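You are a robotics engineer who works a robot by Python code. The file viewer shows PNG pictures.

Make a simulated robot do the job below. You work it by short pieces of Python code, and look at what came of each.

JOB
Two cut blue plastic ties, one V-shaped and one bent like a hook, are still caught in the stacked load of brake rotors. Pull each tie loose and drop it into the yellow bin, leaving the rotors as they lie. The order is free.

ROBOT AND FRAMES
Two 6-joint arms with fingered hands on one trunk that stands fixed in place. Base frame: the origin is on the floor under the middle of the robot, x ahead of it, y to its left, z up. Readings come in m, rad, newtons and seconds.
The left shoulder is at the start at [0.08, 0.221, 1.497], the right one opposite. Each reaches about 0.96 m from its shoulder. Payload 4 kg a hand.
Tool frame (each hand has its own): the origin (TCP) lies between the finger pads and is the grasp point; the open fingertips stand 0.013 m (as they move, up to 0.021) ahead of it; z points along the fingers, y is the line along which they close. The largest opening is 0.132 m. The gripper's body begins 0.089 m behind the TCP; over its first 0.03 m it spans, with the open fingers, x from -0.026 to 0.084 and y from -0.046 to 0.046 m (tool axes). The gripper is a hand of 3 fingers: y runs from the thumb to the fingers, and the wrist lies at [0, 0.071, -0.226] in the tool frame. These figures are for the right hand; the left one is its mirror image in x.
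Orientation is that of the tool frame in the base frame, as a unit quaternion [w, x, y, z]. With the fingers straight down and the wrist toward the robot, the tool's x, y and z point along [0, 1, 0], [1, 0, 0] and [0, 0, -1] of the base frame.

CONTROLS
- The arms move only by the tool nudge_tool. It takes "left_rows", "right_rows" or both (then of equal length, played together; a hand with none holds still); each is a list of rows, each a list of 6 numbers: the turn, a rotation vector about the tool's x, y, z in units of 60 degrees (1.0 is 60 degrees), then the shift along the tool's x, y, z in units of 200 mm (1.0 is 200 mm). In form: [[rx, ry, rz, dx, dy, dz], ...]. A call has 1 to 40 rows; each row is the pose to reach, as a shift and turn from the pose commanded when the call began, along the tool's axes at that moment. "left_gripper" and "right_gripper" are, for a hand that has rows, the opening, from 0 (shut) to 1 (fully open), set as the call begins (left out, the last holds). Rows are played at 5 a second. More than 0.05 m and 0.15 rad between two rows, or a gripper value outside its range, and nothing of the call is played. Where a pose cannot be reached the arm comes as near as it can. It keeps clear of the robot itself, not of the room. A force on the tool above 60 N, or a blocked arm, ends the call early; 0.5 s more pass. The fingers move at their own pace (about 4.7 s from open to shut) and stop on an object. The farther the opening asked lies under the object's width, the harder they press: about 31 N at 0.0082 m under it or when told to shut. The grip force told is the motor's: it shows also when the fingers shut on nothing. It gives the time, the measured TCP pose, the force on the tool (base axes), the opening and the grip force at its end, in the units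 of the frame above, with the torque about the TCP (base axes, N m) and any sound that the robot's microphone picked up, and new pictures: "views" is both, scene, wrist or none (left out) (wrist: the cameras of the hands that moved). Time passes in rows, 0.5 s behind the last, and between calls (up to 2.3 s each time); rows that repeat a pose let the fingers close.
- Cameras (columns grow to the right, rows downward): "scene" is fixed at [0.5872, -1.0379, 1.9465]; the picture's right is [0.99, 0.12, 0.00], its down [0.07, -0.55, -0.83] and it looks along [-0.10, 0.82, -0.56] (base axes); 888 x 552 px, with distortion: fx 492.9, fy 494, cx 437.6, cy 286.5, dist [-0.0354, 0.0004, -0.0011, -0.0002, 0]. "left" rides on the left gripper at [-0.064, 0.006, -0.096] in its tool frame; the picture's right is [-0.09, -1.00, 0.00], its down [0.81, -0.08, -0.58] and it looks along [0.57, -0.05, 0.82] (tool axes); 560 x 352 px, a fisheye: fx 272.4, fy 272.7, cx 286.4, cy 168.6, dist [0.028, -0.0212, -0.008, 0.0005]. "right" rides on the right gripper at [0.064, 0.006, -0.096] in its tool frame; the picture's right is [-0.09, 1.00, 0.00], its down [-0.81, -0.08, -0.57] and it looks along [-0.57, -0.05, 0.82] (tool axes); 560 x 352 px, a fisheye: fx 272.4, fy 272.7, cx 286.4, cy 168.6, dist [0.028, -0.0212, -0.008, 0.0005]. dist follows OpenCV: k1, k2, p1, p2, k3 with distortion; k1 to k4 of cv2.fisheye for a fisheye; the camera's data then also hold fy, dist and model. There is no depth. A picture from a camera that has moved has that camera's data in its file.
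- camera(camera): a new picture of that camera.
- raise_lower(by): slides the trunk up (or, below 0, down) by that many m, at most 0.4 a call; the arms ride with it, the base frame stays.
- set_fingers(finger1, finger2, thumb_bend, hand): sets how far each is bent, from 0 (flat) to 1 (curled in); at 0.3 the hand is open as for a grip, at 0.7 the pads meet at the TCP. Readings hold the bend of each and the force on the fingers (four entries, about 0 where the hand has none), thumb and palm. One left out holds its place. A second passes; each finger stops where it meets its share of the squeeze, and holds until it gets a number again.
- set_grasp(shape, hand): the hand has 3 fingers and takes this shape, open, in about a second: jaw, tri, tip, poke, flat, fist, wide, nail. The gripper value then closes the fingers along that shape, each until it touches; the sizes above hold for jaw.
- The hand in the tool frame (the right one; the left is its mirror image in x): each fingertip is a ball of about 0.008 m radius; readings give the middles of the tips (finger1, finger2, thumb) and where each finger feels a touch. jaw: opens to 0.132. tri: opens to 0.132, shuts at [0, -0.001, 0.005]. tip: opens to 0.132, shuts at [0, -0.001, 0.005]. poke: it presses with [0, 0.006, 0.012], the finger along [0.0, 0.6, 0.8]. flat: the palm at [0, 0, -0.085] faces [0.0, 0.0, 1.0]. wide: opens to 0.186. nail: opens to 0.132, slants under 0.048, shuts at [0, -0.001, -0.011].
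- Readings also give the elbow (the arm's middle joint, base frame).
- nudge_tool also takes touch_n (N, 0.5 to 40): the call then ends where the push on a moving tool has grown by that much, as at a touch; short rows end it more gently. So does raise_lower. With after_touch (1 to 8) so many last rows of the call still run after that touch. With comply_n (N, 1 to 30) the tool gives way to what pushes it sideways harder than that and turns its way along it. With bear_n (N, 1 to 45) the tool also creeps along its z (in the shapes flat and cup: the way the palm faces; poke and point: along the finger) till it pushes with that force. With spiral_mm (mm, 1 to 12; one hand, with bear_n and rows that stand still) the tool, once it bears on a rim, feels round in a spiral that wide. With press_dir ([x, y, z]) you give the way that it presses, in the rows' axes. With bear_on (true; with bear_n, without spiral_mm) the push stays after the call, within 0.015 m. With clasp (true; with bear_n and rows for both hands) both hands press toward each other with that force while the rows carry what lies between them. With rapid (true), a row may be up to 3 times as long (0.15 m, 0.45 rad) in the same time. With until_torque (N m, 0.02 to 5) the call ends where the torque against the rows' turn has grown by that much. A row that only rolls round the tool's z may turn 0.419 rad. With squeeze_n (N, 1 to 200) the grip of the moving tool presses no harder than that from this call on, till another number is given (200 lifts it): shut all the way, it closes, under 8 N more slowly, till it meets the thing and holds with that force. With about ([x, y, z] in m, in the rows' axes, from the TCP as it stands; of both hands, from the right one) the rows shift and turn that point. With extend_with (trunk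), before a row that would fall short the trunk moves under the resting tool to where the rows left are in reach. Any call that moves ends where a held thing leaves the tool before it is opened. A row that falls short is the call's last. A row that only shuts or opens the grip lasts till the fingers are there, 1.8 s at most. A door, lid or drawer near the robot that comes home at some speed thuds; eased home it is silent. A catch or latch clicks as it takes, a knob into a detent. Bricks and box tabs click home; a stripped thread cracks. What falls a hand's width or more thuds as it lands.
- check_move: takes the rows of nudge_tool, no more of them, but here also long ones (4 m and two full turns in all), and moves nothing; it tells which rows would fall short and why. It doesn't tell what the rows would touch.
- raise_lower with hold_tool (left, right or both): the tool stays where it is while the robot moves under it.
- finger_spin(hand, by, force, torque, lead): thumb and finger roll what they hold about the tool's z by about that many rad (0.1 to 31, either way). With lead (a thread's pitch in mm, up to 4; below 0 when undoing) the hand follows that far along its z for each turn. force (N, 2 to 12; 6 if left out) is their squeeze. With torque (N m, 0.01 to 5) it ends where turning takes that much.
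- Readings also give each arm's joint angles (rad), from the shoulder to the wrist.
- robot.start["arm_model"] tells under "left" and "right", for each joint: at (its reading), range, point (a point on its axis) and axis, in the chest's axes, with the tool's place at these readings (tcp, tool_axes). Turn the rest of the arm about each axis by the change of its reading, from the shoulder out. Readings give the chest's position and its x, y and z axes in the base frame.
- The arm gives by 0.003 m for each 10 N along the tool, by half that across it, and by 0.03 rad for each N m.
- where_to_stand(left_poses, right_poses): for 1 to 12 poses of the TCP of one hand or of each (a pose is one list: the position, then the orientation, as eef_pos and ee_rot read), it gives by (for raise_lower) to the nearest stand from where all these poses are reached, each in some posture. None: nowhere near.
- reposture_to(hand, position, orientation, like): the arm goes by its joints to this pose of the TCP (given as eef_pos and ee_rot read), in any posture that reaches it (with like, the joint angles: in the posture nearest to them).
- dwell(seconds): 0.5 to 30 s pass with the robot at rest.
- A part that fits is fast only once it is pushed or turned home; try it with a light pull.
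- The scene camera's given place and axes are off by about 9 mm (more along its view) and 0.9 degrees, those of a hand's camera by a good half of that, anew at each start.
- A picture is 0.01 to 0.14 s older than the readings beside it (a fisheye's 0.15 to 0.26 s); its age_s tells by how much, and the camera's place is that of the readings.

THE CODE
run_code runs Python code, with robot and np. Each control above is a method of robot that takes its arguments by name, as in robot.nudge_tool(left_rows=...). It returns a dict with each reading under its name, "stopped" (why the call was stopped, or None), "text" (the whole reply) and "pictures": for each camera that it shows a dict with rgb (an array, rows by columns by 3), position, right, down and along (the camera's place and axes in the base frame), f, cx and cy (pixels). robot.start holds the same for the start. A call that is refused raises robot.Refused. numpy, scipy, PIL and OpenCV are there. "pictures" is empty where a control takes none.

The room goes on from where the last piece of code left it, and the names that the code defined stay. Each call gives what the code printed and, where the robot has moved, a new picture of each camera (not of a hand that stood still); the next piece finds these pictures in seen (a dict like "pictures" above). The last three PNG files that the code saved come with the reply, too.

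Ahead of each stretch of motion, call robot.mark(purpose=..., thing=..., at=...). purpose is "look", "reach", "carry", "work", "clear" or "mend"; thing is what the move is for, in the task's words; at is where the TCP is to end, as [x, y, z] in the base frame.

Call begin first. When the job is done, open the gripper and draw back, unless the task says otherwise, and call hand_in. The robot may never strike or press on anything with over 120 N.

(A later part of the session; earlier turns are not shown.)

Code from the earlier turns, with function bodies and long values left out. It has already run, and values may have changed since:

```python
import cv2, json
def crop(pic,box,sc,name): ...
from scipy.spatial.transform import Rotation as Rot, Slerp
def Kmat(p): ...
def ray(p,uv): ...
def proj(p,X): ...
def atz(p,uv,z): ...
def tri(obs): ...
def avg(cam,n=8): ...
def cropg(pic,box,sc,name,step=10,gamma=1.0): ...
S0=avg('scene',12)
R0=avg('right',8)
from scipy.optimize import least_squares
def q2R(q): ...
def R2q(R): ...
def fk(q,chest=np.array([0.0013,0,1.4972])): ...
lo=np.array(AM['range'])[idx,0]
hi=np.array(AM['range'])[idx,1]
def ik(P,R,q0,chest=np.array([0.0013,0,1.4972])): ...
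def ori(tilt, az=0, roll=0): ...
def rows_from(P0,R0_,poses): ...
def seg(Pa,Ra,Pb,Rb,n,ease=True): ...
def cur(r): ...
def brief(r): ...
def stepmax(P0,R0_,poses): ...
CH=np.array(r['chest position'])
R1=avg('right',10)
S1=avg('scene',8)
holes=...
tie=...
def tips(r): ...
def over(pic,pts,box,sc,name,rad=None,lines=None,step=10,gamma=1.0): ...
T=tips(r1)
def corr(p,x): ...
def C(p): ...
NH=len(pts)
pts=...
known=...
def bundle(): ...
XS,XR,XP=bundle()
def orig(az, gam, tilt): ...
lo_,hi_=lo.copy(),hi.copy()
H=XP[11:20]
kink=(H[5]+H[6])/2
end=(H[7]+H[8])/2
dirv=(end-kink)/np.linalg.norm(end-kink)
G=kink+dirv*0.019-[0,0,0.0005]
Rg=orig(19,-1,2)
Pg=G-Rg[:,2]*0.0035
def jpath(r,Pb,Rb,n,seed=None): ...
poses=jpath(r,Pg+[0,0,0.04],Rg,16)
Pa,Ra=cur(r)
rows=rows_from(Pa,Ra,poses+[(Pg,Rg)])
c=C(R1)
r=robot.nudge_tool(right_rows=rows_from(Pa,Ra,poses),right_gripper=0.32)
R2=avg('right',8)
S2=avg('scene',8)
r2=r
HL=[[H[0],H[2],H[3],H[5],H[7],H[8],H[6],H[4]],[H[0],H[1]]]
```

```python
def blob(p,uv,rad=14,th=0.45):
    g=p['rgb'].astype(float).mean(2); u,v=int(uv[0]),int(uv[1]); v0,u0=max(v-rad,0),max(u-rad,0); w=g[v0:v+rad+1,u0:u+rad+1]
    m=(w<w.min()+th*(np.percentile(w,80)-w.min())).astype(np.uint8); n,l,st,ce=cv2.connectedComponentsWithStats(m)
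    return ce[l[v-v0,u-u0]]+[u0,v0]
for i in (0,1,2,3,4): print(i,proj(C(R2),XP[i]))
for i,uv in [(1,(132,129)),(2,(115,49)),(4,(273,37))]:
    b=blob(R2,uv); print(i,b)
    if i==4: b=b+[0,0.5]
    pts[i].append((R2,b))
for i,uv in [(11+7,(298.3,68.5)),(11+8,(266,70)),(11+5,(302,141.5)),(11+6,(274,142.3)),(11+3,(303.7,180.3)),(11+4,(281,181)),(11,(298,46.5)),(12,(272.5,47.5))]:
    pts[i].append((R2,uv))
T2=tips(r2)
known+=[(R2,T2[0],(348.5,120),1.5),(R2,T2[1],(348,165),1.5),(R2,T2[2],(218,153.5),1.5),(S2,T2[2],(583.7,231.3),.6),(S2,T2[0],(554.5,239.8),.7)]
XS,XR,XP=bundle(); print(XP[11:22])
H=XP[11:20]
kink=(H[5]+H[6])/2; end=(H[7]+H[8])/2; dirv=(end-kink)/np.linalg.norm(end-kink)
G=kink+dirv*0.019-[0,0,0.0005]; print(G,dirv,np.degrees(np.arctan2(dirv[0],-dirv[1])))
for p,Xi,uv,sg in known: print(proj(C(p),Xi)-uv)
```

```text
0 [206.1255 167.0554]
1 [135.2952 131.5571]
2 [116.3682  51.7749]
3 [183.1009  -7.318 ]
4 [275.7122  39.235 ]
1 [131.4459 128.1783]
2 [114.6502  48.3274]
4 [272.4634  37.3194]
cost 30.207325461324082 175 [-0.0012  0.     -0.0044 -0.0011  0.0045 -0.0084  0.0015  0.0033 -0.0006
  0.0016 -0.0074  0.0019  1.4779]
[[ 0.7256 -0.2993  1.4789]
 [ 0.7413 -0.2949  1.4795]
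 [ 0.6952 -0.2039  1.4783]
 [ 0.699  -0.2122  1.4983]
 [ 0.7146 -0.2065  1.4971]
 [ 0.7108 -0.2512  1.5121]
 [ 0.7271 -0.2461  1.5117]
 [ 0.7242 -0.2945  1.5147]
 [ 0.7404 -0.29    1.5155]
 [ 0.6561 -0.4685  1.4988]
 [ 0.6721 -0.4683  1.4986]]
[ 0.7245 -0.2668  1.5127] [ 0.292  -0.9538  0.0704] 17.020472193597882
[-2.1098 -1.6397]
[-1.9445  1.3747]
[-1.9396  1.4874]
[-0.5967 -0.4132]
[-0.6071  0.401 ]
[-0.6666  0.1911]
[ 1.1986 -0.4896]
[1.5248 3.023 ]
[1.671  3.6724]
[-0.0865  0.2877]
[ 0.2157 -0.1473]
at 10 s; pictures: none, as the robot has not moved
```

```python
Rg=orig(18,-1,2); Pg=G-Rg[:,2]*0.003
Pa,Ra=cur(r)
robot.mark(purpose='reach',thing='hook-shaped tie',at=Pg.tolist())
r=robot.nudge_tool(right_rows=rows_from(Pa,Ra,seg(Pa,Ra,Pg,Rg,4))); brief(r)
if r['stopped'] is None and np.linalg.norm(cur(r)[0]-Pg)<0.0025:
    r=robot.nudge_tool(right_rows=[[0]*6],right_gripper=0.0,squeeze_n=12); print(r['text'])
R3=avg('right',4); S3=avg('scene',6)
over(C(R3),[],(160,0,420,250),4,'a.png',0.008,HL)
over(C(S3),[],(520,200,620,300),9,'b.png',0.008)
```

```text
{'stopped': None, 't': 11.8, 'right_eef_pos': [0.7246, -0.2663, 1.516], 'right_ee_rot': [-0.022, 0.81, -0.586, 0.005], 'right_ft_force': [-0.5, 0.9, 0.5], 'right_wrist_torque': [-0.01, -0.01, -0.01], 'right_finger_gap': 0.0422, 'right_grip_force': 0.1, 'right_shape': 'jaw', 'right_bend': [0.57, 0.57, 0.57], 'right_finger forces': [0.0, 0.0, 0.1, 0.0, 0.0, 0.0], 'right_fingertips': [[0.0125, 0.029, 0.0052], [-0.0125, 0.0295, 0.0051], [-0.0003, -0.0298, 0.0043]], 'right_joint angles': [0.131, 1.176, 0.0, 1.417, -2.815, 1.894, -0.225], 'right_elbow': [0.4365, -0.2685, 1.4706], 'chest position': [0.0046, 0.001, 1.5758]}
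t: 14.3
left_eef_pos: [0.2825, 0.4281, 1.0771]
left_ee_rot: [-0.002, 0.686, 0.685, 0.247]
left_ft_force: [0.0, 0.4, 0.2]
left_mean force: [-0.07, -0.22, 0.17]
left_wrist_torque: [0.01, -0.03, 0.0]
left_finger_gap: 0.132
left_grip_force: 0.1
left_shape: jaw
left_bend: [0.3, 0.3, 0.3]
left_finger forces: [0.1, 0.0, 0.1, 0.0, 0.1, 0.0]
left_fingertips: [[-0.0127, 0.0742, 0.0056], [0.0118, 0.0743, 0.0051], [0.0003, -0.075, 0.0045]]
left_joint angles: [0.583, -0.386, 0.0, 2.313, -0.511, -2.007, -0.658]
left_elbow: [-0.0092, 0.1607, 1.2161]
right_eef_pos: [0.7242, -0.2662, 1.5164]
right_ee_rot: [-0.022, 0.81, -0.587, 0.005]
right_ft_force: [0.5, 0.2, -0.1]
right_mean force: [-0.02, 0.11, -0.14]
right_wrist_torque: [-0.02, 0.07, -0.05]
right_finger_gap: 0.0002
right_grip_force: 12.0
right_shape: jaw
right_bend: [0.73, 0.73, 0.73]
right_finger forces: [0.0, 0.0, 0.0, 0.0, 0.0, 0.0]
right_fingertips: [[0.0123, 0.0021, 0.0036], [-0.0119, 0.0006, 0.0043], [0.0003, -0.0052, 0.002]]
right_joint angles: [0.131, 1.176, 0.0, 1.421, -2.815, 1.894, -0.223]
right_elbow: [0.4378, -0.2689, 1.4673]
right joints allow a turn about the tool's z of: [0.0, -0.698]
trunk travel left (down, up): [-0.829, 0.011]
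chest position: [0.0046, 0.001, 1.5758]
chest axes: [[1.0, 0.0, -0.0024], [0.0, 1.0, 0.0002], [0.0024, -0.0002, 1.0]]
at 14 s; pictures: scene, right, a.png, b.png
```

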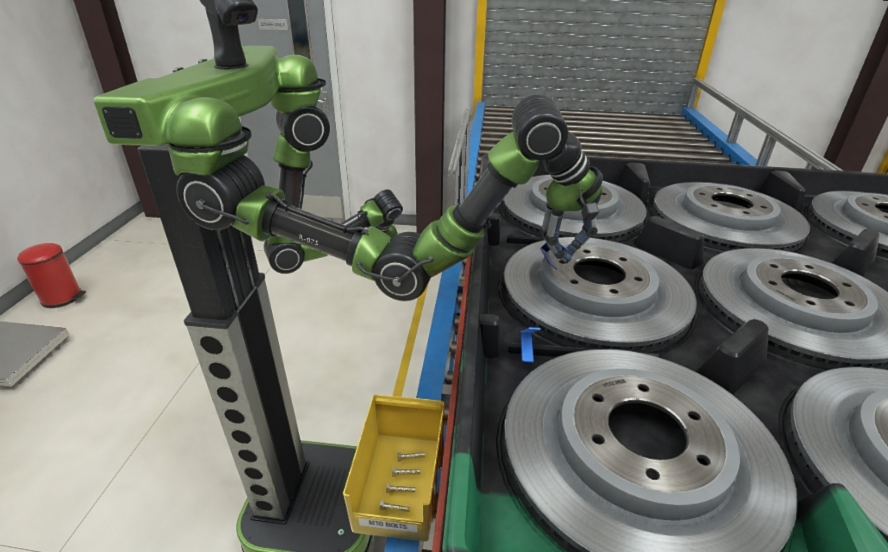

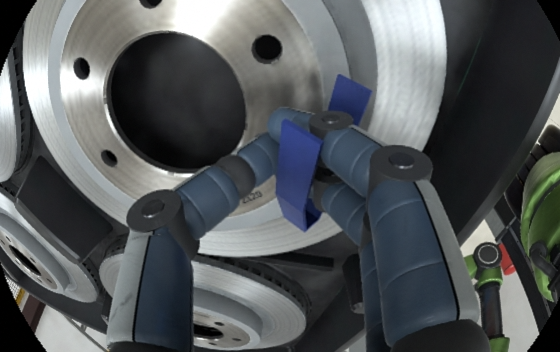

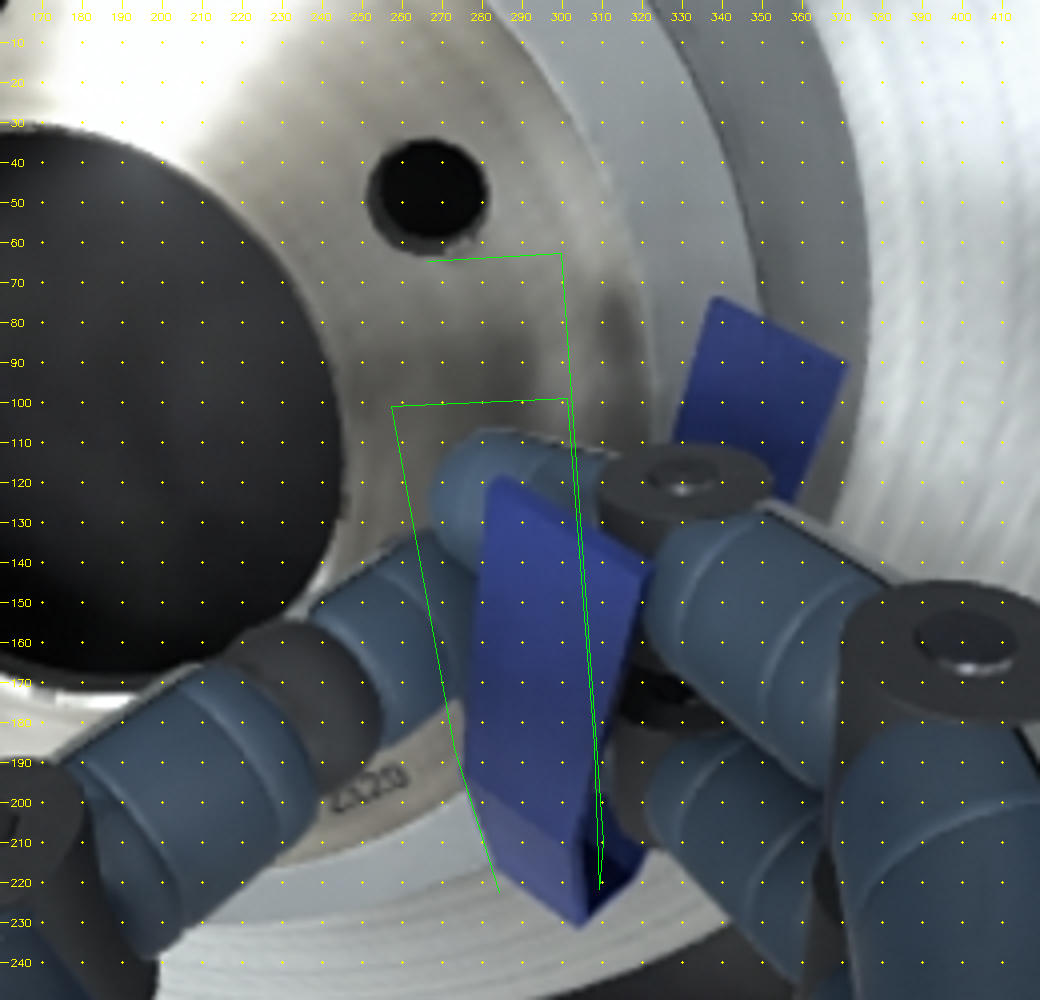

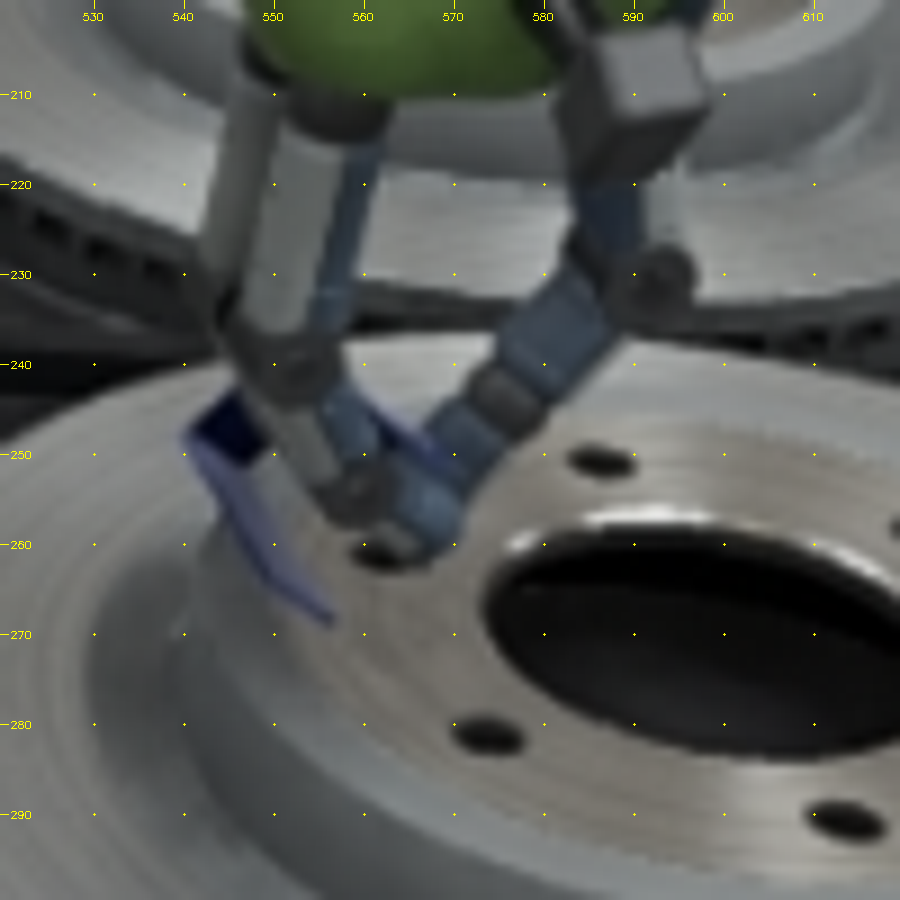

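```python
def fitrigid(M,obs,x0=np.zeros(6)):
    c0=M.mean(0)
    def tf(x): return (M-c0)@Rot.from_rotvec(x[3:]).as_matrix().T+c0+x[:3]
    def f(x):
        X=tf(x); return np.concatenate([proj(p,X[i])-uv for p,i,uv in obs])
    sol=least_squares(f,x0); print(sol.fun.round(1)); return tf(sol.x),sol.x
HM=np.vstack([H,H[2]+H[1]-H[0]])
a,b=C(R3),C(S3)
Hn,x=fitrigid(HM,[(a,0,(371.5,90.5)),(a,1,(338.5,73)),(a,7,(322,143)),(a,8,(282,119)),(a,5,(303.5,210)),(a,6,(275,193)),(a,3,(304,231)),(a,4,(281,214)),(b,2,(539.5,248)),(b,0,(549,264)),(b,1,(556.5,269)),(b,9,(547,251.5))])
print(x); print(Hn); Pa,Ra=cur(r); Ht=(Hn-Pa)@Ra; print(Ht)
mid=[(Ht[0]+Ht[1])/2,(Ht[2]+Ht[9])/2,(Ht[3]+Ht[4])/2,(Ht[5]+Ht[6])/2,(Ht[7]+Ht[8])/2]
L=[np.linalg.norm(u-v) for u,v in zip(mid,mid[1:])]; print(L,sum(l*(u+v)/2 for l,u,v in zip(L,mid,mid[1:]))/sum(L))
cropg(R1,(280,200,560,352),5,'a.png',20,0.6)
cropg(S0,(420,140,540,552),3,'b.png',20,0.6)
cropg(R2,(280,100,560,352),4.5,'c.png',20,0.6)
```

```text
[ 0.1  0.6 -1.1  0.1  1.5  0.4 -0.5 -0.3 -0.5  1.5 -0.5 -2.9 -0.5  0.1
  2.   0.8  0.7 -0.2  0.6  0.3  0.8  0.3  0.1  0.8]
[-0.01   -0.0014  0.0123 -0.3263  0.5257 -0.2866]
[[ 0.6961 -0.3026  1.5099]
 [ 0.7102 -0.3039  1.5019]
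 [ 0.688  -0.2054  1.4872]
 [ 0.7003 -0.2097  1.505 ]
 [ 0.7136 -0.2102  1.495 ]
 [ 0.7103 -0.246   1.5256]
 [ 0.7245 -0.2472  1.5162]
 [ 0.7149 -0.2895  1.538 ]
 [ 0.7295 -0.2909  1.5299]
 [ 0.7021 -0.2067  1.4792]]
[[ 0.0259  0.0382  0.0044]
 [ 0.0317  0.0256  0.0129]
 [-0.0685  0.0167  0.0298]
 [-0.0609  0.0056  0.0123]
 [-0.0561 -0.0065  0.0227]
 [-0.0237  0.0065 -0.0091]
 [-0.018  -0.0061  0.0008]
 [ 0.0188  0.0152 -0.0226]
 [ 0.0248  0.0021 -0.014 ]
 [-0.0628  0.0041  0.0382]]
[np.float64(0.10015686429494301), np.float64(0.020961714237575493), np.float64(0.043500608259100716), np.float64(0.04572114414705006)] [-0.0231  0.0115  0.0117]
at 14 s; pictures: a.png, b.png, c.png
```

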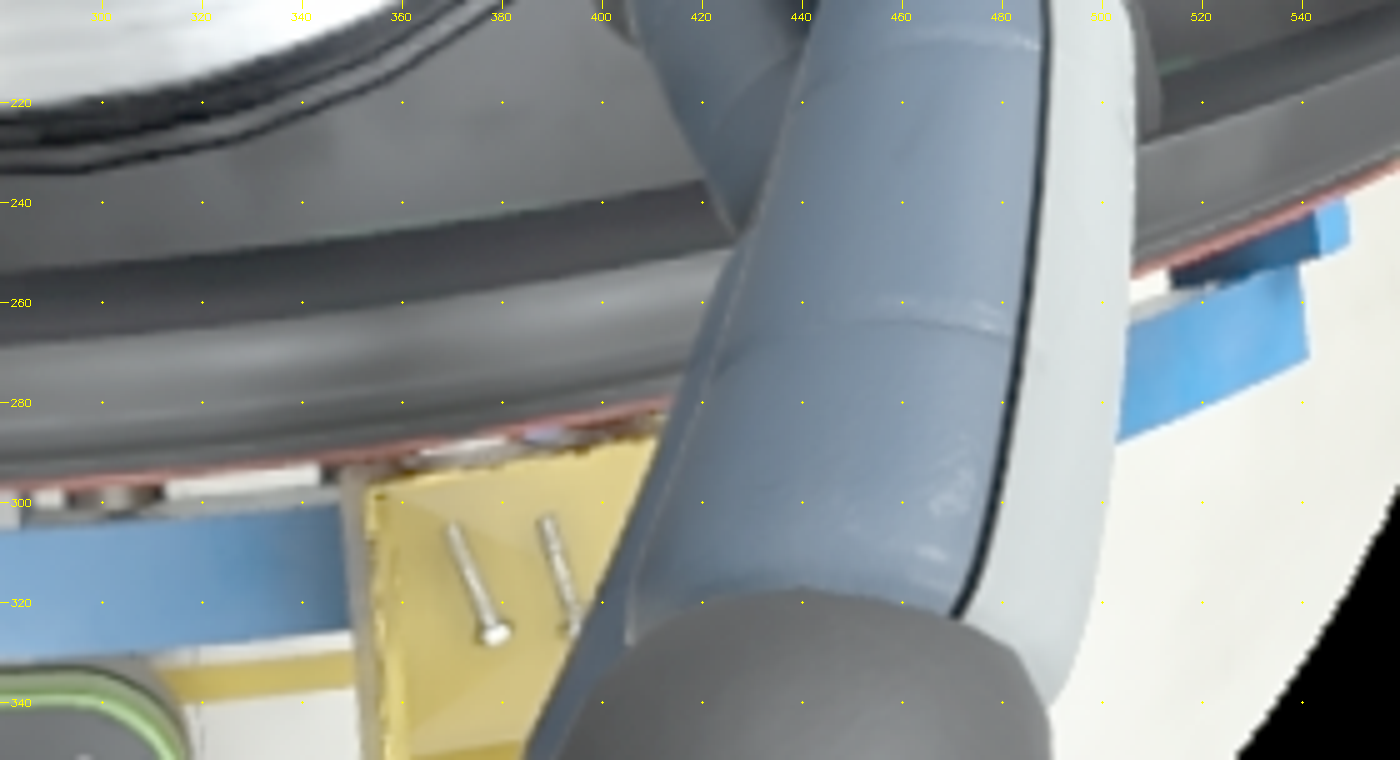

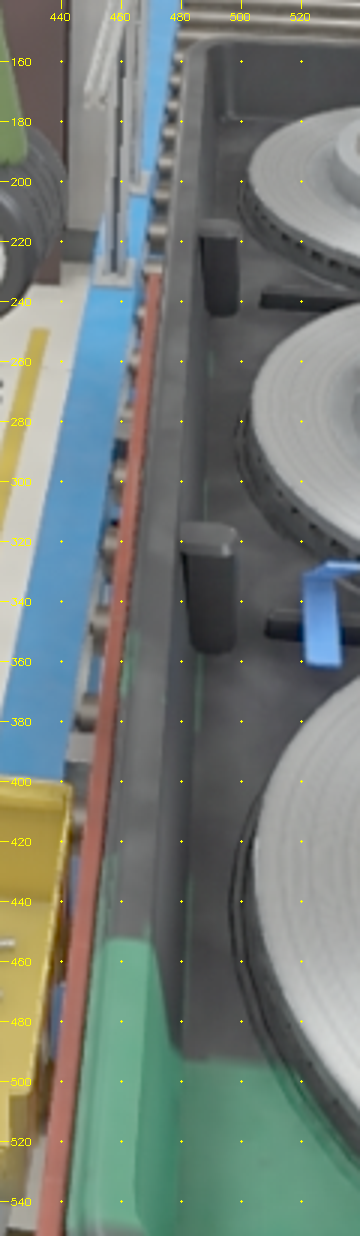

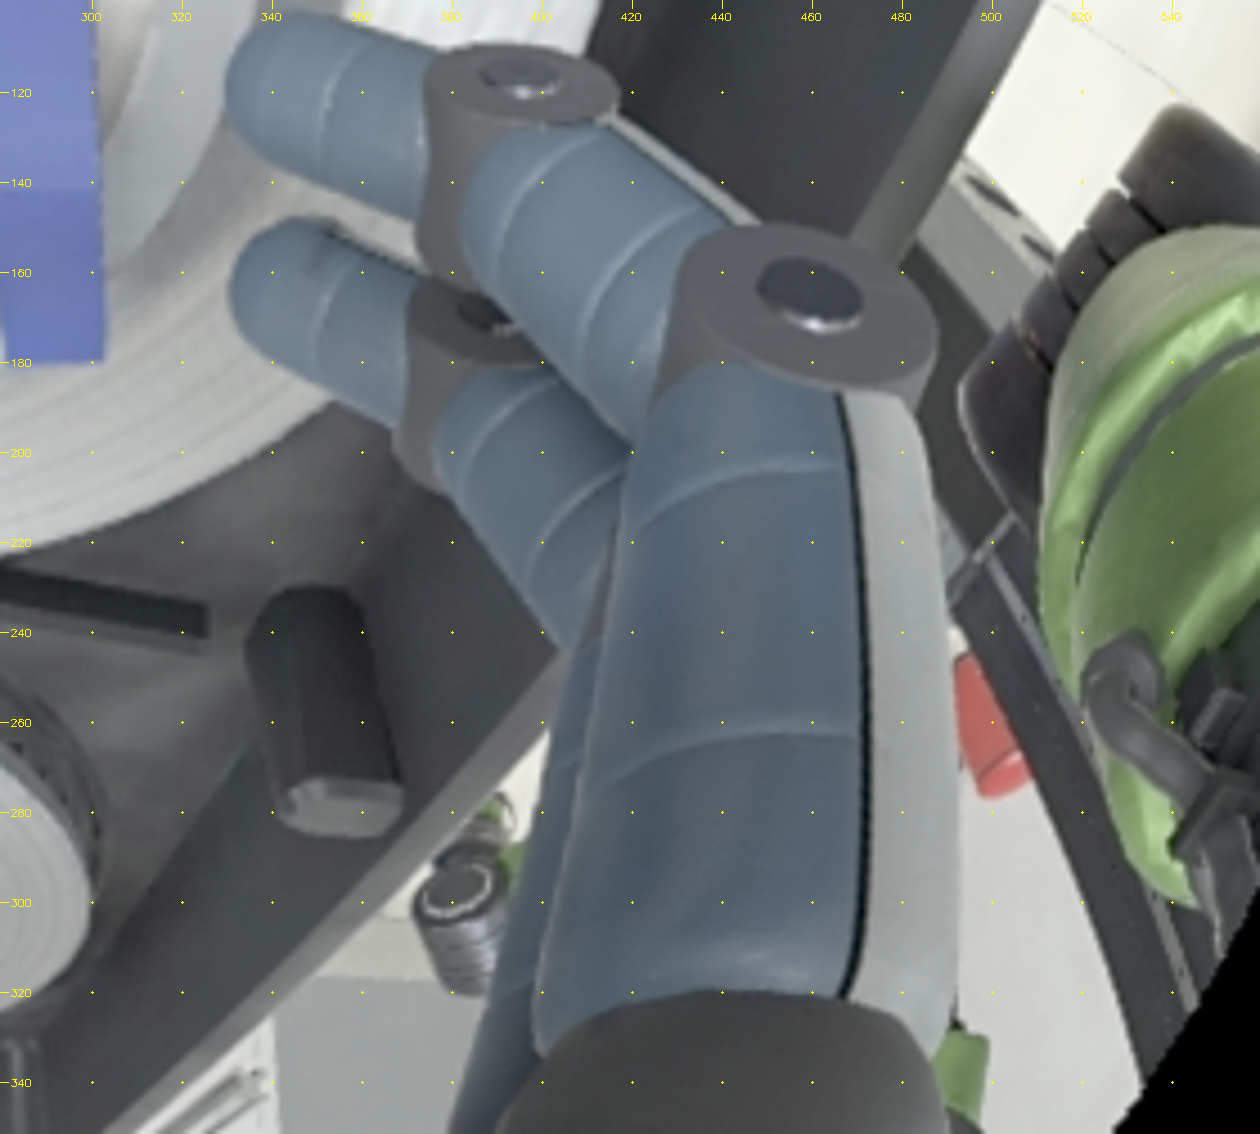

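```python
cS,cR0,cR1,cR2=C(S0),C(R0),C(R1),C(R2)
print('post top',tri([(cS,(492,214.5)),(cR2,(355,278.5))]))
print('rib end top',tri([(cS,(506.5,237.5)),(cR2,(326,241))]),'bottom',tri([(cS,(506.5,242)),(cR2,(325.5,233.5))]))
def xz(o):
    A=[];b=[]
    for p,uv in o:
        d=ray(p,uv); n=np.array([d[2],-d[0]]); n/=np.linalg.norm(n); A.append(n); b.append(n@p['position'][[0,2]])
    return np.linalg.lstsq(np.array(A),np.array(b),rcond=None)[0]
print('rim inner',xz([(cR1,(300,265)),(cR2,(380,265))]),'rim outer',atz(cR2,(380,278),1.46),atz(cR1,(300,291),1.46),atz(cS,[(455,452),(469,453)],1.46))
print('red edge',xz([(cR1,(300,296.5)),(cR0,(438,15))]),xz([(cS,(444,440)),(cR0,(438,15))]))
B=atz(cS,[(373,395),(443,401),(343,494),(429,504)],XP[22,2]); print(B,XP[22:26])
def clear(q,ch):
    P,R,pt=fk(q,ch)
    hp=np.array([[x,y,z] for x in(-0.026,0.084) for y in(-0.046,0.046) for z in(-0.089,-0.125)]+[[x,y,-0.05] for x in(-.025,.025) for y in(-.065,.065)])@R.T+P
    return 'elbow',pt[3].round(3),'wrist',pt[5].round(3),'hand xmax %.3f zmin %.3f'%(hp[:,0].max(),hp[:,2].min())
q=np.array(r['right_joint angles'])
for P,o in [((0.715,-0.272,1.565),(12,-35,25)),((0.58,-0.35,1.565),(-5,-35,28)),((0.45,-0.44,1.52),(-20,-35,30)),((0.445,-0.46,1.38),(-20,-35,25)),((0.445,-0.46,1.22),(-20,-30,20)),((0.445,-0.46,1.19),(-20,-15,15))]:
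    q,e=ik(np.array(P),orig(*o),q,CH); print(P,round(e,4),q.round(2),*clear(q,CH))
```

```text
post top (array([ 0.5933, -0.0652,  1.4822]), [array([0.1, 0.5]), array([0.2, 0.8])])
rib end top (array([ 0.629 , -0.0689,  1.4312]), [array([0.2, 0.3]), array([0.2, 0.5])]) bottom (array([ 0.63  , -0.0722,  1.4215]), [array([0.3, 0.4]), array([0.3, 0.6])])
rim inner [0.5811 1.4869] rim outer [ 0.5403 -0.0396  1.46  ] [ 0.5605 -0.2597  1.46  ] [[ 0.5675 -0.6677  1.46  ]
 [ 0.5841 -0.6671  1.46  ]]
red edge [0.5374 1.2327] [0.5369 1.2336]
[[ 0.3731 -0.3346  1.1827]
 [ 0.5206 -0.3324  1.1827]
 [ 0.3736 -0.5667  1.1827]
 [ 0.5226 -0.5665  1.1827]] [[ 0.3737 -0.5666  1.1827]
 [ 0.5228 -0.5676  1.1847]
 [ 0.4217 -0.5102  1.0733]
 [ 0.4761 -0.509   1.069 ]]
(0.715, -0.272, 1.565) 0.0 [ 0.35  1.04  0.    1.63 -2.38  1.59  0.32] elbow [ 0.403 -0.338  1.42 ] wrist [ 0.58  -0.403  1.708] hand xmax 0.765 zmin 1.565
(0.58, -0.35, 1.565) 0.0 [ 0.58  0.87  0.    2.16 -2.44  1.8   0.58] elbow [ 0.343 -0.39   1.365] wrist [ 0.404 -0.43   1.701] hand xmax 0.612 zmin 1.562
(0.45, -0.44, 1.52) 0.0 [ 0.96  0.68  0.    2.47 -2.33  1.86  0.64] elbow [ 0.234 -0.436  1.309] wrist [ 0.255 -0.467  1.651] hand xmax 0.472 zmin 1.515
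(0.445, -0.46, 1.38) 0.0 [ 1.    0.31  0.    2.38 -2.3   1.64  0.31] elbow [ 0.163 -0.346  1.231] wrist [ 0.261 -0.5    1.523] hand xmax 0.473 zmin 1.380
(0.445, -0.46, 1.22) 0.0 [ 0.96  0.03  0.    2.2  -2.35  1.39 -0.09] elbow [ 0.109 -0.259  1.203] wrist [ 0.278 -0.499  1.383] hand xmax 0.482 zmin 1.229
(0.445, -0.46, 1.19) 0.0 [ 0.82  0.01  0.    2.22 -2.6   1.39 -0.19] elbow [ 0.11  -0.25   1.202] wrist [ 0.308 -0.465  1.383] hand xmax 0.494 zmin 1.214
at 14 s; pictures: none, as the robot has not moved
```

```python
Pa,Ra=cur(r)
P1=np.array([0.715,-0.272,1.565]); Rl=orig(14,-36,22)
n=11
rot=seg(Pa,Ra,P1,Rl,n)
poses=[(Pa+(P1-Pa)*(3*((i+1)/n)**2-2*((i+1)/n)**3)**1.3,R) for i,(P,R) in enumerate(rot)]
print(stepmax(Pa,Ra,poses))
robot.mark(purpose='work',thing='hook-shaped tie',at=P1.tolist())
r=robot.nudge_tool(right_rows=rows_from(Pa,Ra,poses)); brief(r)
R4=avg('right',4); S4=avg('scene',6)
cropg(R4,(160,20,420,290),4,'a.png')
cropg(S4,(500,170,620,300),8,'b.png')
```

```text
(np.float64(0.007420929468474136), 0.08082491560216111)
{'stopped': None, 't': 17.1, 'right_eef_pos': [0.7172, -0.2729, 1.5627], 'right_ee_rot': [-0.329, 0.7, -0.62, -0.128], 'right_ft_force': [-0.2, 0.5, -0.4], 'right_wrist_torque': [-0.03, -0.02, 0.01], 'right_finger_gap': 0.0002, 'right_grip_force': 3.2, 'right_shape': 'jaw', 'right_bend': [0.72, 0.72, 0.72], 'right_finger forces': [0.1, 0.0, 0.1, 0.0, 0.0, 0.0], 'right_fingertips': [[0.0115, 0.0035, 0.005], [-0.0126, 0.0032, 0.0053], [-0.0001, -0.0056, 0.0034]], 'right_joint angles': [0.358, 1.079, 0.0, 1.557, -2.325, 1.627, 0.295], 'right_elbow': [0.4062, -0.3437, 1.4336], 'chest position': [0.0037, -0.0007, 1.5761]}
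at 17 s; pictures: scene, right, a.png, b.png
```

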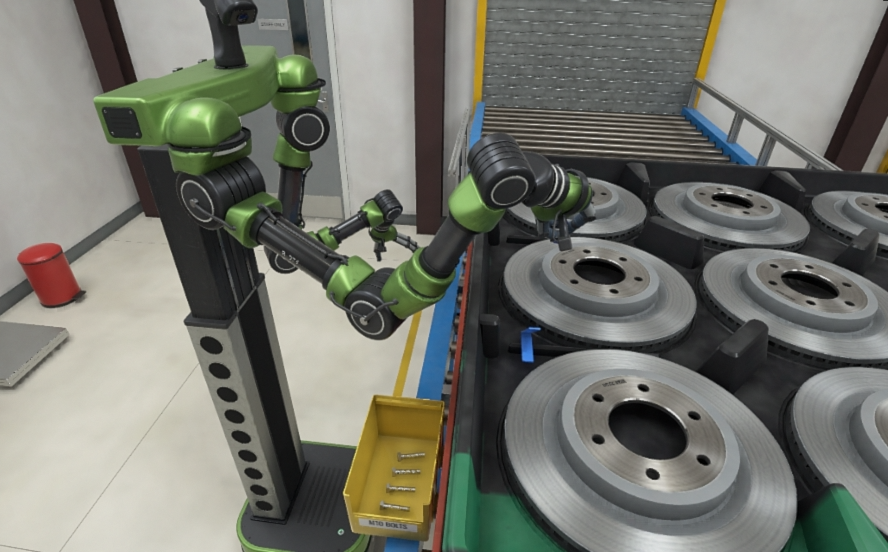

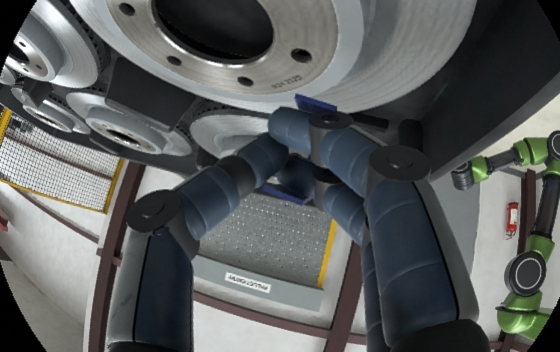

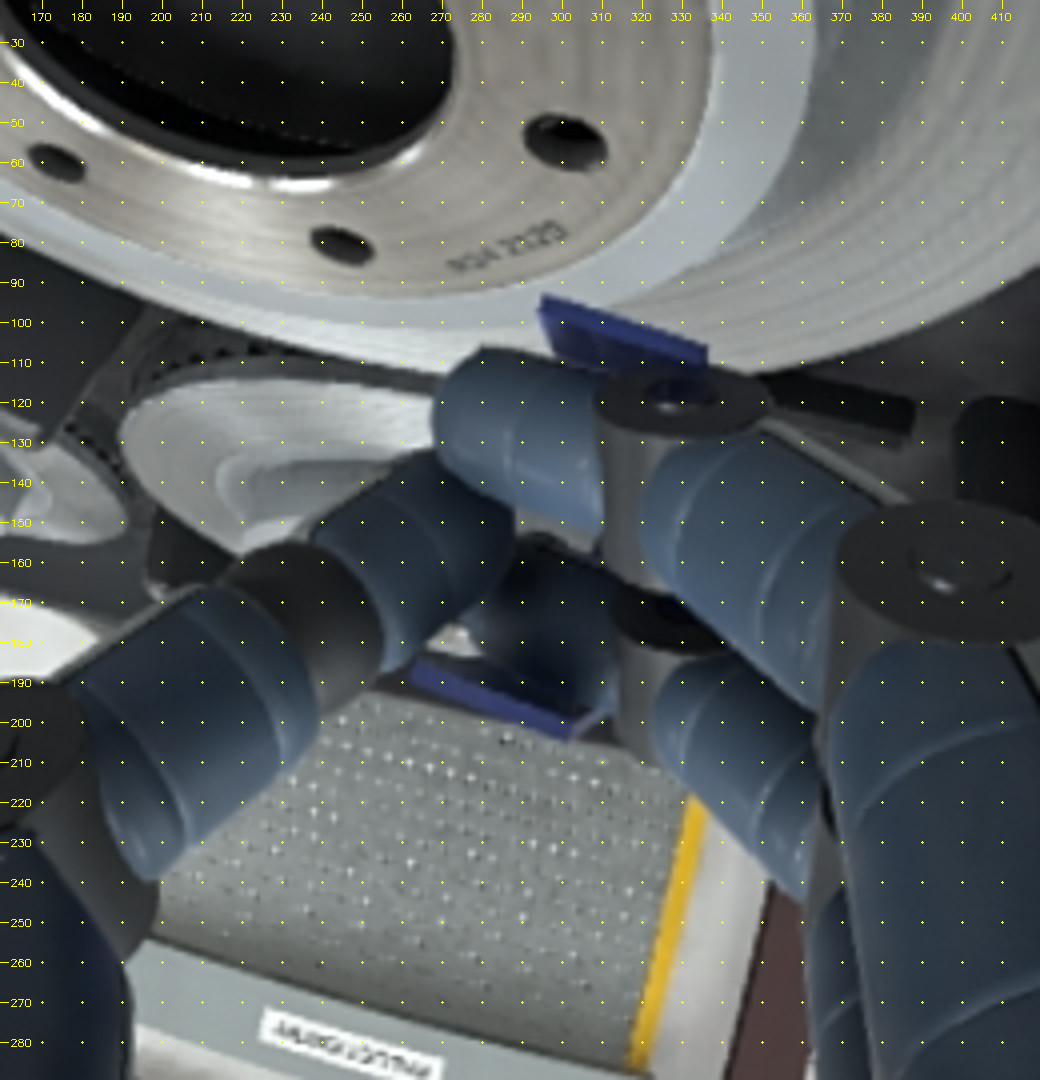

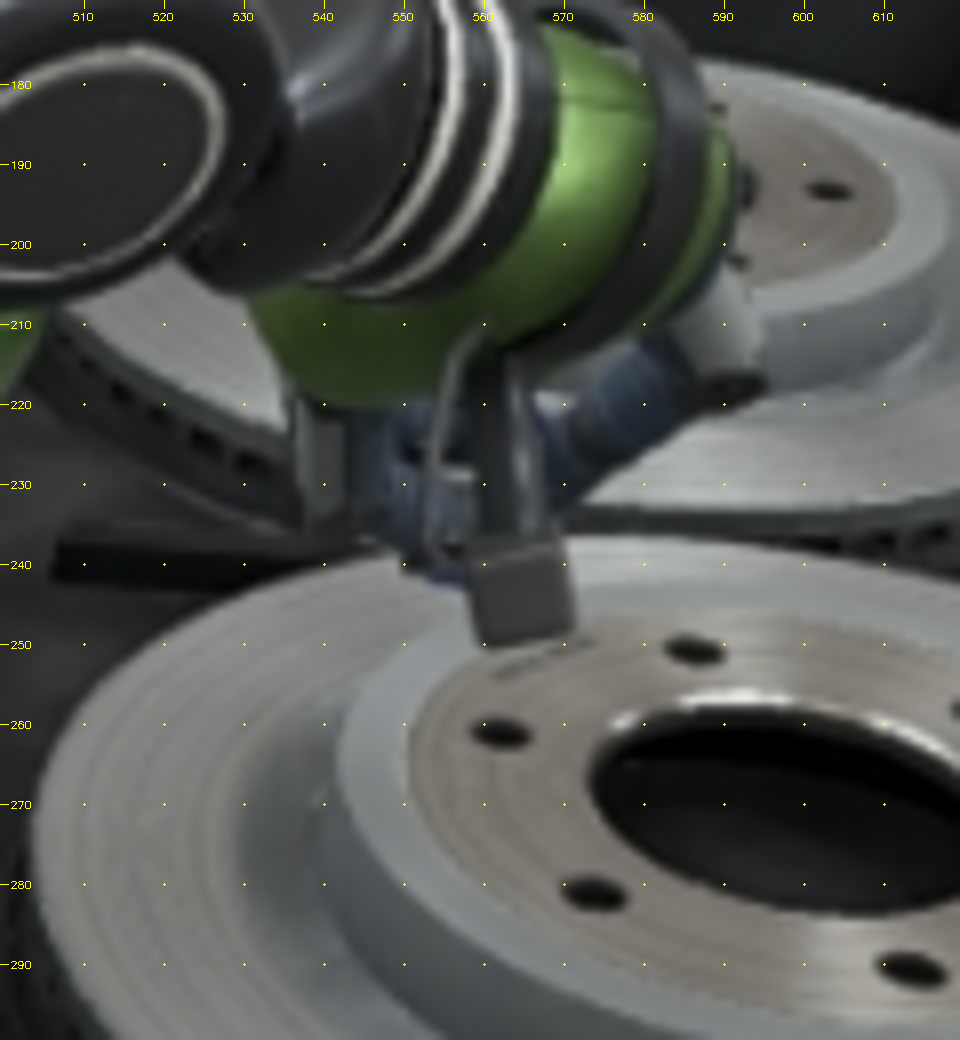

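```python
a=C(R4); Pa,Ra=cur(r)
Hn,x=fitrigid(HM,[(a,0,(336,109)),(a,1,(294.5,96)),(a,7,(302,204.5)),(a,8,(261.5,189.5)),(a,5,(312,197))],np.array([-0.01,0,0.04,0,0,0]))
print(x); print(Hn); Ht=(Hn-Pa)@Ra; print(Ht); print(tips(r))
over(a,[],(240,80,360,220),8,'a.png',None,[[Hn[0],Hn[2],Hn[3],Hn[5],Hn[7],Hn[8],Hn[6],Hn[4],Hn[9],Hn[1],Hn[0]]],10,0.6)
cropg(R4,(240,140,340,220),11,'b.png',10,0.5)
over(C(S4),[],(520,190,600,260),12,'c.png',None,[[Hn[0],Hn[2],Hn[3],Hn[5],Hn[7],Hn[8],Hn[6],Hn[4],Hn[9],Hn[1],Hn[0]]],10,0.6)
```

```text
[ 0.8  0.2 -0.5  0.7  1.  -0.8 -1.4 -0.1  0.2 -0.1]
[-0.0119  0.0037  0.0595 -0.2207  0.1028 -0.2797]
[[ 0.6982 -0.2979  1.5497]
 [ 0.7143 -0.2982  1.5483]
 [ 0.694  -0.2     1.5294]
 [ 0.6981 -0.2048  1.5505]
 [ 0.7144 -0.2041  1.5469]
 [ 0.701  -0.2419  1.572 ]
 [ 0.7178 -0.2419  1.5693]
 [ 0.7028 -0.2858  1.5836]
 [ 0.7195 -0.286   1.5822]
 [ 0.7101 -0.2002  1.5279]]
[[ 0.0235  0.0224 -0.0101]
 [ 0.0277  0.0075 -0.0055]
 [-0.0422  0.0312  0.0649]
 [-0.05    0.0209  0.047 ]
 [-0.0452  0.0065  0.0538]
 [-0.033   0.0122  0.0085]
 [-0.0281 -0.003   0.0144]
 [-0.005   0.0076 -0.0269]
 [-0.0007 -0.0079 -0.0222]
 [-0.038   0.0163  0.0696]]
[[ 0.7173 -0.2789  1.5511]
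 [ 0.7129 -0.2598  1.5652]
 [ 0.7233 -0.2706  1.5619]]
at 17 s; pictures: a.png, b.png, c.png
```

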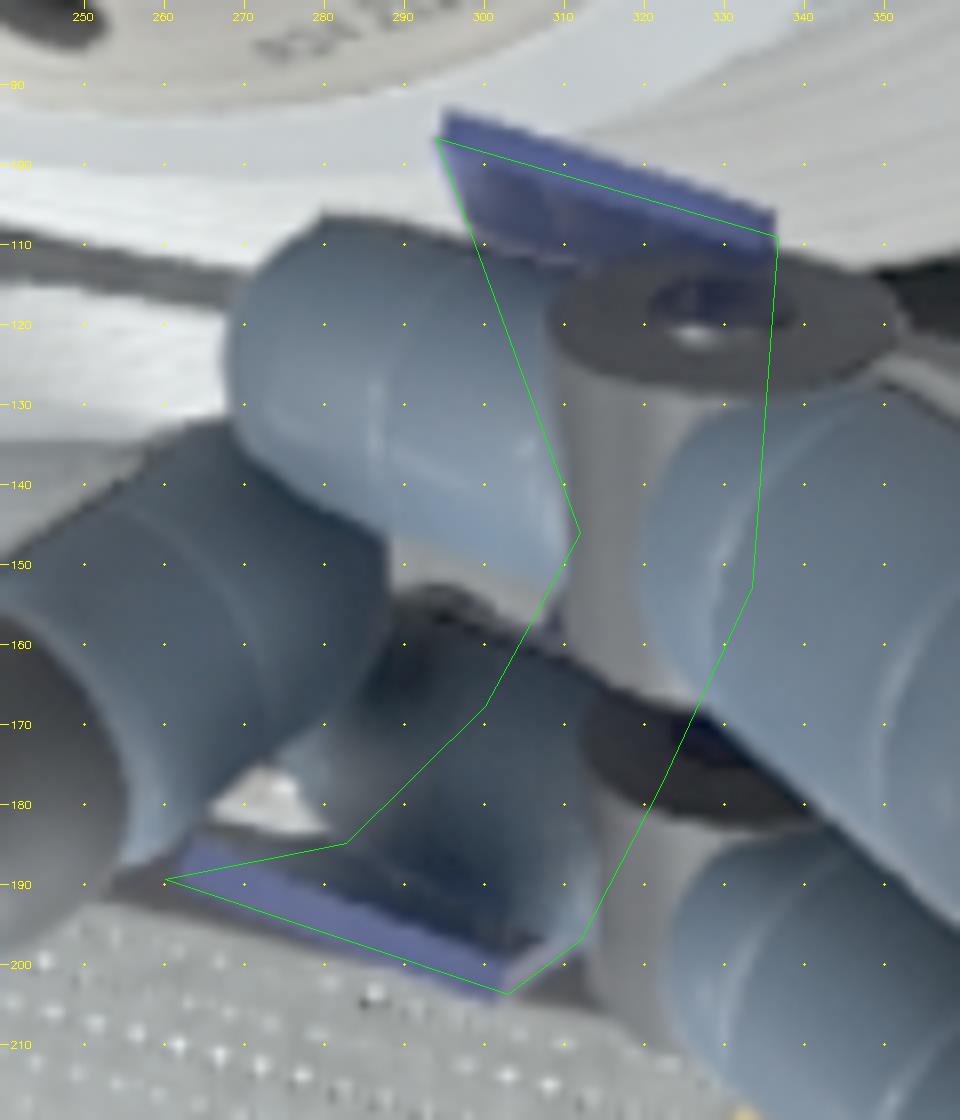

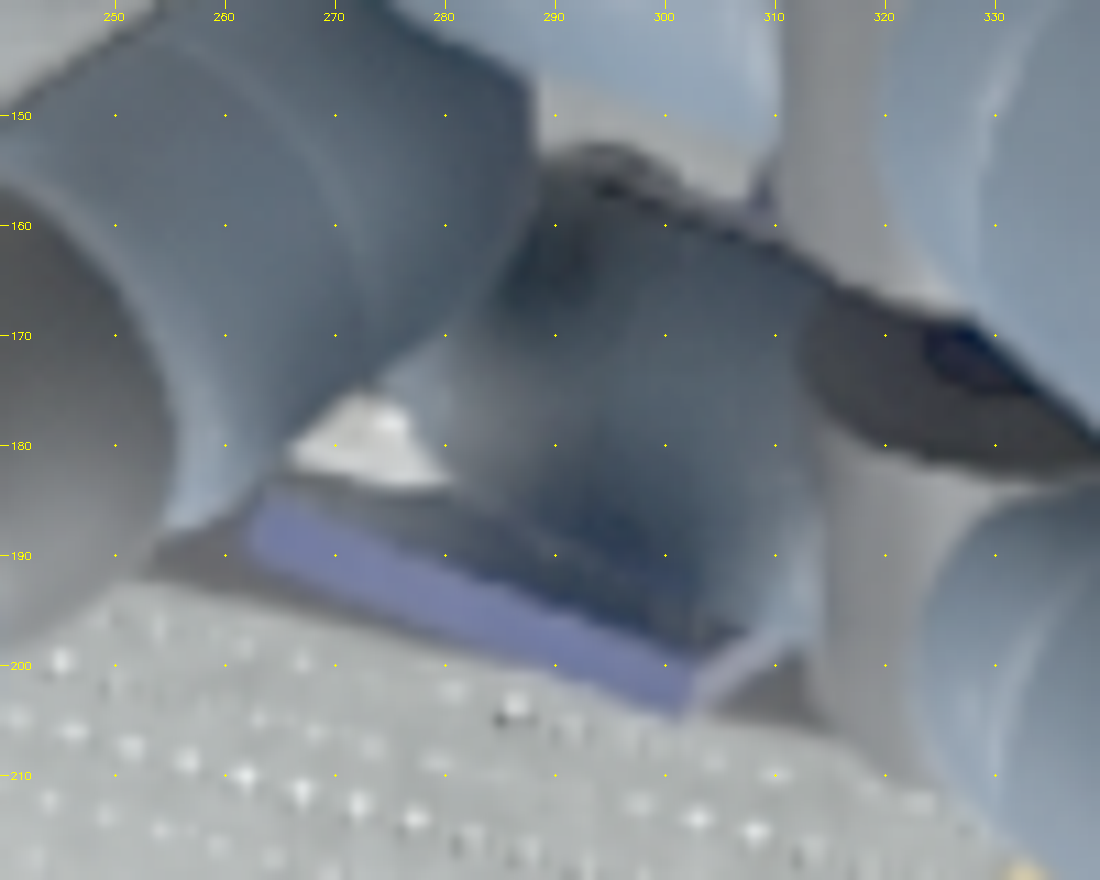

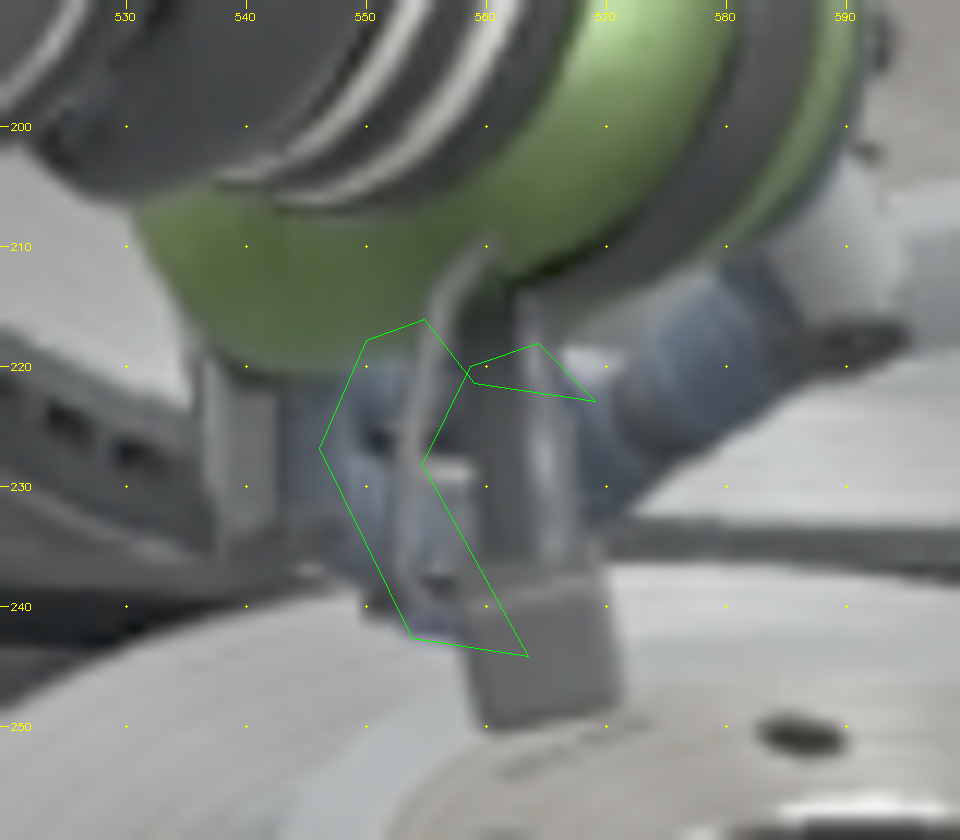

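```python
from scipy.interpolate import PchipInterpolator
from scipy.spatial.transform import RotationSpline
def path(Pa,Ra,way,n,ease=0.8,wr=0.15):
    Ps=np.array([Pa]+[w[0] for w in way],float); Rs=[Ra]+[w[1] for w in way]
    d=[np.hypot(np.linalg.norm(Ps[i+1]-Ps[i]),wr*Rot.from_matrix(Rs[i].T@Rs[i+1]).magnitude()) for i in range(len(way))]
    u=np.r_[0,np.cumsum(d)]/sum(d); sp=PchipInterpolator(u,Ps); rs=RotationSpline(u,Rot.from_matrix(Rs)); out=[]
    for i in range(1,n+1):
        t=i/n; t=min((1-ease)*t+ease*(3*t*t-2*t**3),1); out.append((sp(t),rs(t).as_matrix()))
    return out
def audit(r,poses,every=3):
    q=np.array(r['right_joint angles']); ch=np.array(r['chest position']); print(stepmax(*cur(r),poses))
    for i,(P,R) in enumerate(poses):
        q,e=ik(P,R,q,ch)
        if i%every==every-1 or e>1e-3 or i==len(poses)-1: print(i,P.round(3),round(e,4),q.round(2),*clear(q,ch))
Pa,Ra=cur(r); Pbin=np.array([0.452,-0.475,1.195])
poses=path(Pa,Ra,[((0.59,-0.365,1.578),orig(5,-45,24)),((0.475,-0.45,1.545),orig(-5,-45,24)),((0.45,-0.472,1.40),orig(-7,-43,22)),(Pbin,orig(-5,-32,14))],32)
audit(r,poses); rows=rows_from(Pa,Ra,poses)
c=robot.check_move(right_rows=rows); print(c['text'])
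if c['text'].startswith('every row'):
    robot.mark(purpose='carry',thing='hook-shaped tie',at=Pbin.tolist())
    r=robot.nudge_tool(right_rows=rows); brief(r)
```

```text
(np.float64(0.033942750705611924), 0.03628991116548023)
2 [ 0.697 -0.288  1.568] 0.0 [ 0.4   1.06  0.    1.61 -2.3   1.65  0.34] elbow [ 0.399 -0.355  1.425] wrist [ 0.574 -0.429  1.713] hand xmax 0.751 zmin 1.569
5 [ 0.658 -0.315  1.575] 0.0 [ 0.49  1.01  0.    1.73 -2.24  1.69  0.44] elbow [ 0.38  -0.379  1.411] wrist [ 0.528 -0.458  1.711] hand xmax 0.710 zmin 1.569
8 [ 0.607 -0.353  1.578] 0.0 [ 0.62  0.96  0.    1.87 -2.15  1.73  0.55] elbow [ 0.349 -0.411  1.392] wrist [ 0.465 -0.493  1.705] hand xmax 0.653 zmin 1.564
11 [ 0.539 -0.402  1.572] 0.0 [ 0.8   0.89  0.    2.01 -2.05  1.78  0.63] elbow [ 0.303 -0.448  1.372] wrist [ 0.384 -0.531  1.695] hand xmax 0.579 zmin 1.555
14 [ 0.477 -0.448  1.547] 0.0 [ 0.98  0.81  0.    2.11 -1.97  1.81  0.63] elbow [ 0.249 -0.469  1.347] wrist [ 0.311 -0.561  1.672] hand xmax 0.513 zmin 1.532
17 [ 0.456 -0.466  1.476] 0.0 [ 1.04  0.63  0.    2.15 -1.98  1.77  0.49] elbow [ 0.21  -0.439  1.296] wrist [ 0.288 -0.571  1.604] hand xmax 0.492 zmin 1.463
20 [ 0.45  -0.472  1.384] 0.0 [ 1.05  0.44  0.    2.13 -2.01  1.72  0.25] elbow [ 0.179 -0.389  1.253] wrist [ 0.288 -0.578  1.52 ] hand xmax 0.488 zmin 1.376
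23 [ 0.45  -0.474  1.31 ] 0.0 [ 1.02  0.33  0.    2.07 -2.07  1.69  0.04] elbow [ 0.163 -0.355  1.234] wrist [ 0.298 -0.577  1.459] hand xmax 0.493 zmin 1.312
26 [ 0.451 -0.475  1.25 ] 0.0 [ 1.    0.26  0.    2.   -2.12  1.65 -0.13] elbow [ 0.153 -0.332  1.223] wrist [ 0.309 -0.574  1.411] hand xmax 0.497 zmin 1.260
29 [ 0.452 -0.475  1.209] 0.0 [ 0.98  0.22  0.    1.95 -2.16  1.62 -0.24] elbow [ 0.147 -0.319  1.218] wrist [ 0.317 -0.572  1.378] hand xmax 0.501 zmin 1.223
31 [ 0.452 -0.475  1.195] 0.0 [ 0.97  0.2   0.    1.93 -2.17  1.61 -0.28] elbow [ 0.145 -0.315  1.217] wrist [ 0.32  -0.571  1.366] hand xmax 0.502 zmin 1.210
every row is in reach
right fingertips at the last pose, as now bent (base frame): [[0.447, -0.483, 1.186], [0.449, -0.462, 1.198], [0.456, -0.475, 1.196]]
{'stopped': None, 't': 24.1, 'right_eef_pos': [0.4488, -0.4744, 1.1969], 'right_ee_rot': [0.281, -0.619, 0.727, 0.097], 'right_ft_force': [-0.5, -0.2, 0.8], 'right_wrist_torque': [-0.02, 0.0, -0.04], 'right_finger_gap': 0.0002, 'right_grip_force': 2.8, 'right_shape': 'jaw', 'right_bend': [0.72, 0.72, 0.7], 'right_finger forces': [0.0, 0.0, 0.0, 0.0, 0.0, 0.1], 'right_fingertips': [[0.0115, 0.0035, 0.005], [-0.0126, 0.0032, 0.0053], [0.0003, -0.0063, 0.004]], 'right_joint angles': [0.976, 0.201, 0.0, 1.941, -2.173, 1.609, -0.274], 'right_elbow': [0.1413, -0.3153, 1.2162], 'chest position': [0.0026, -0.0013, 1.5772]}
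at 24 s; pictures: scene, right
```

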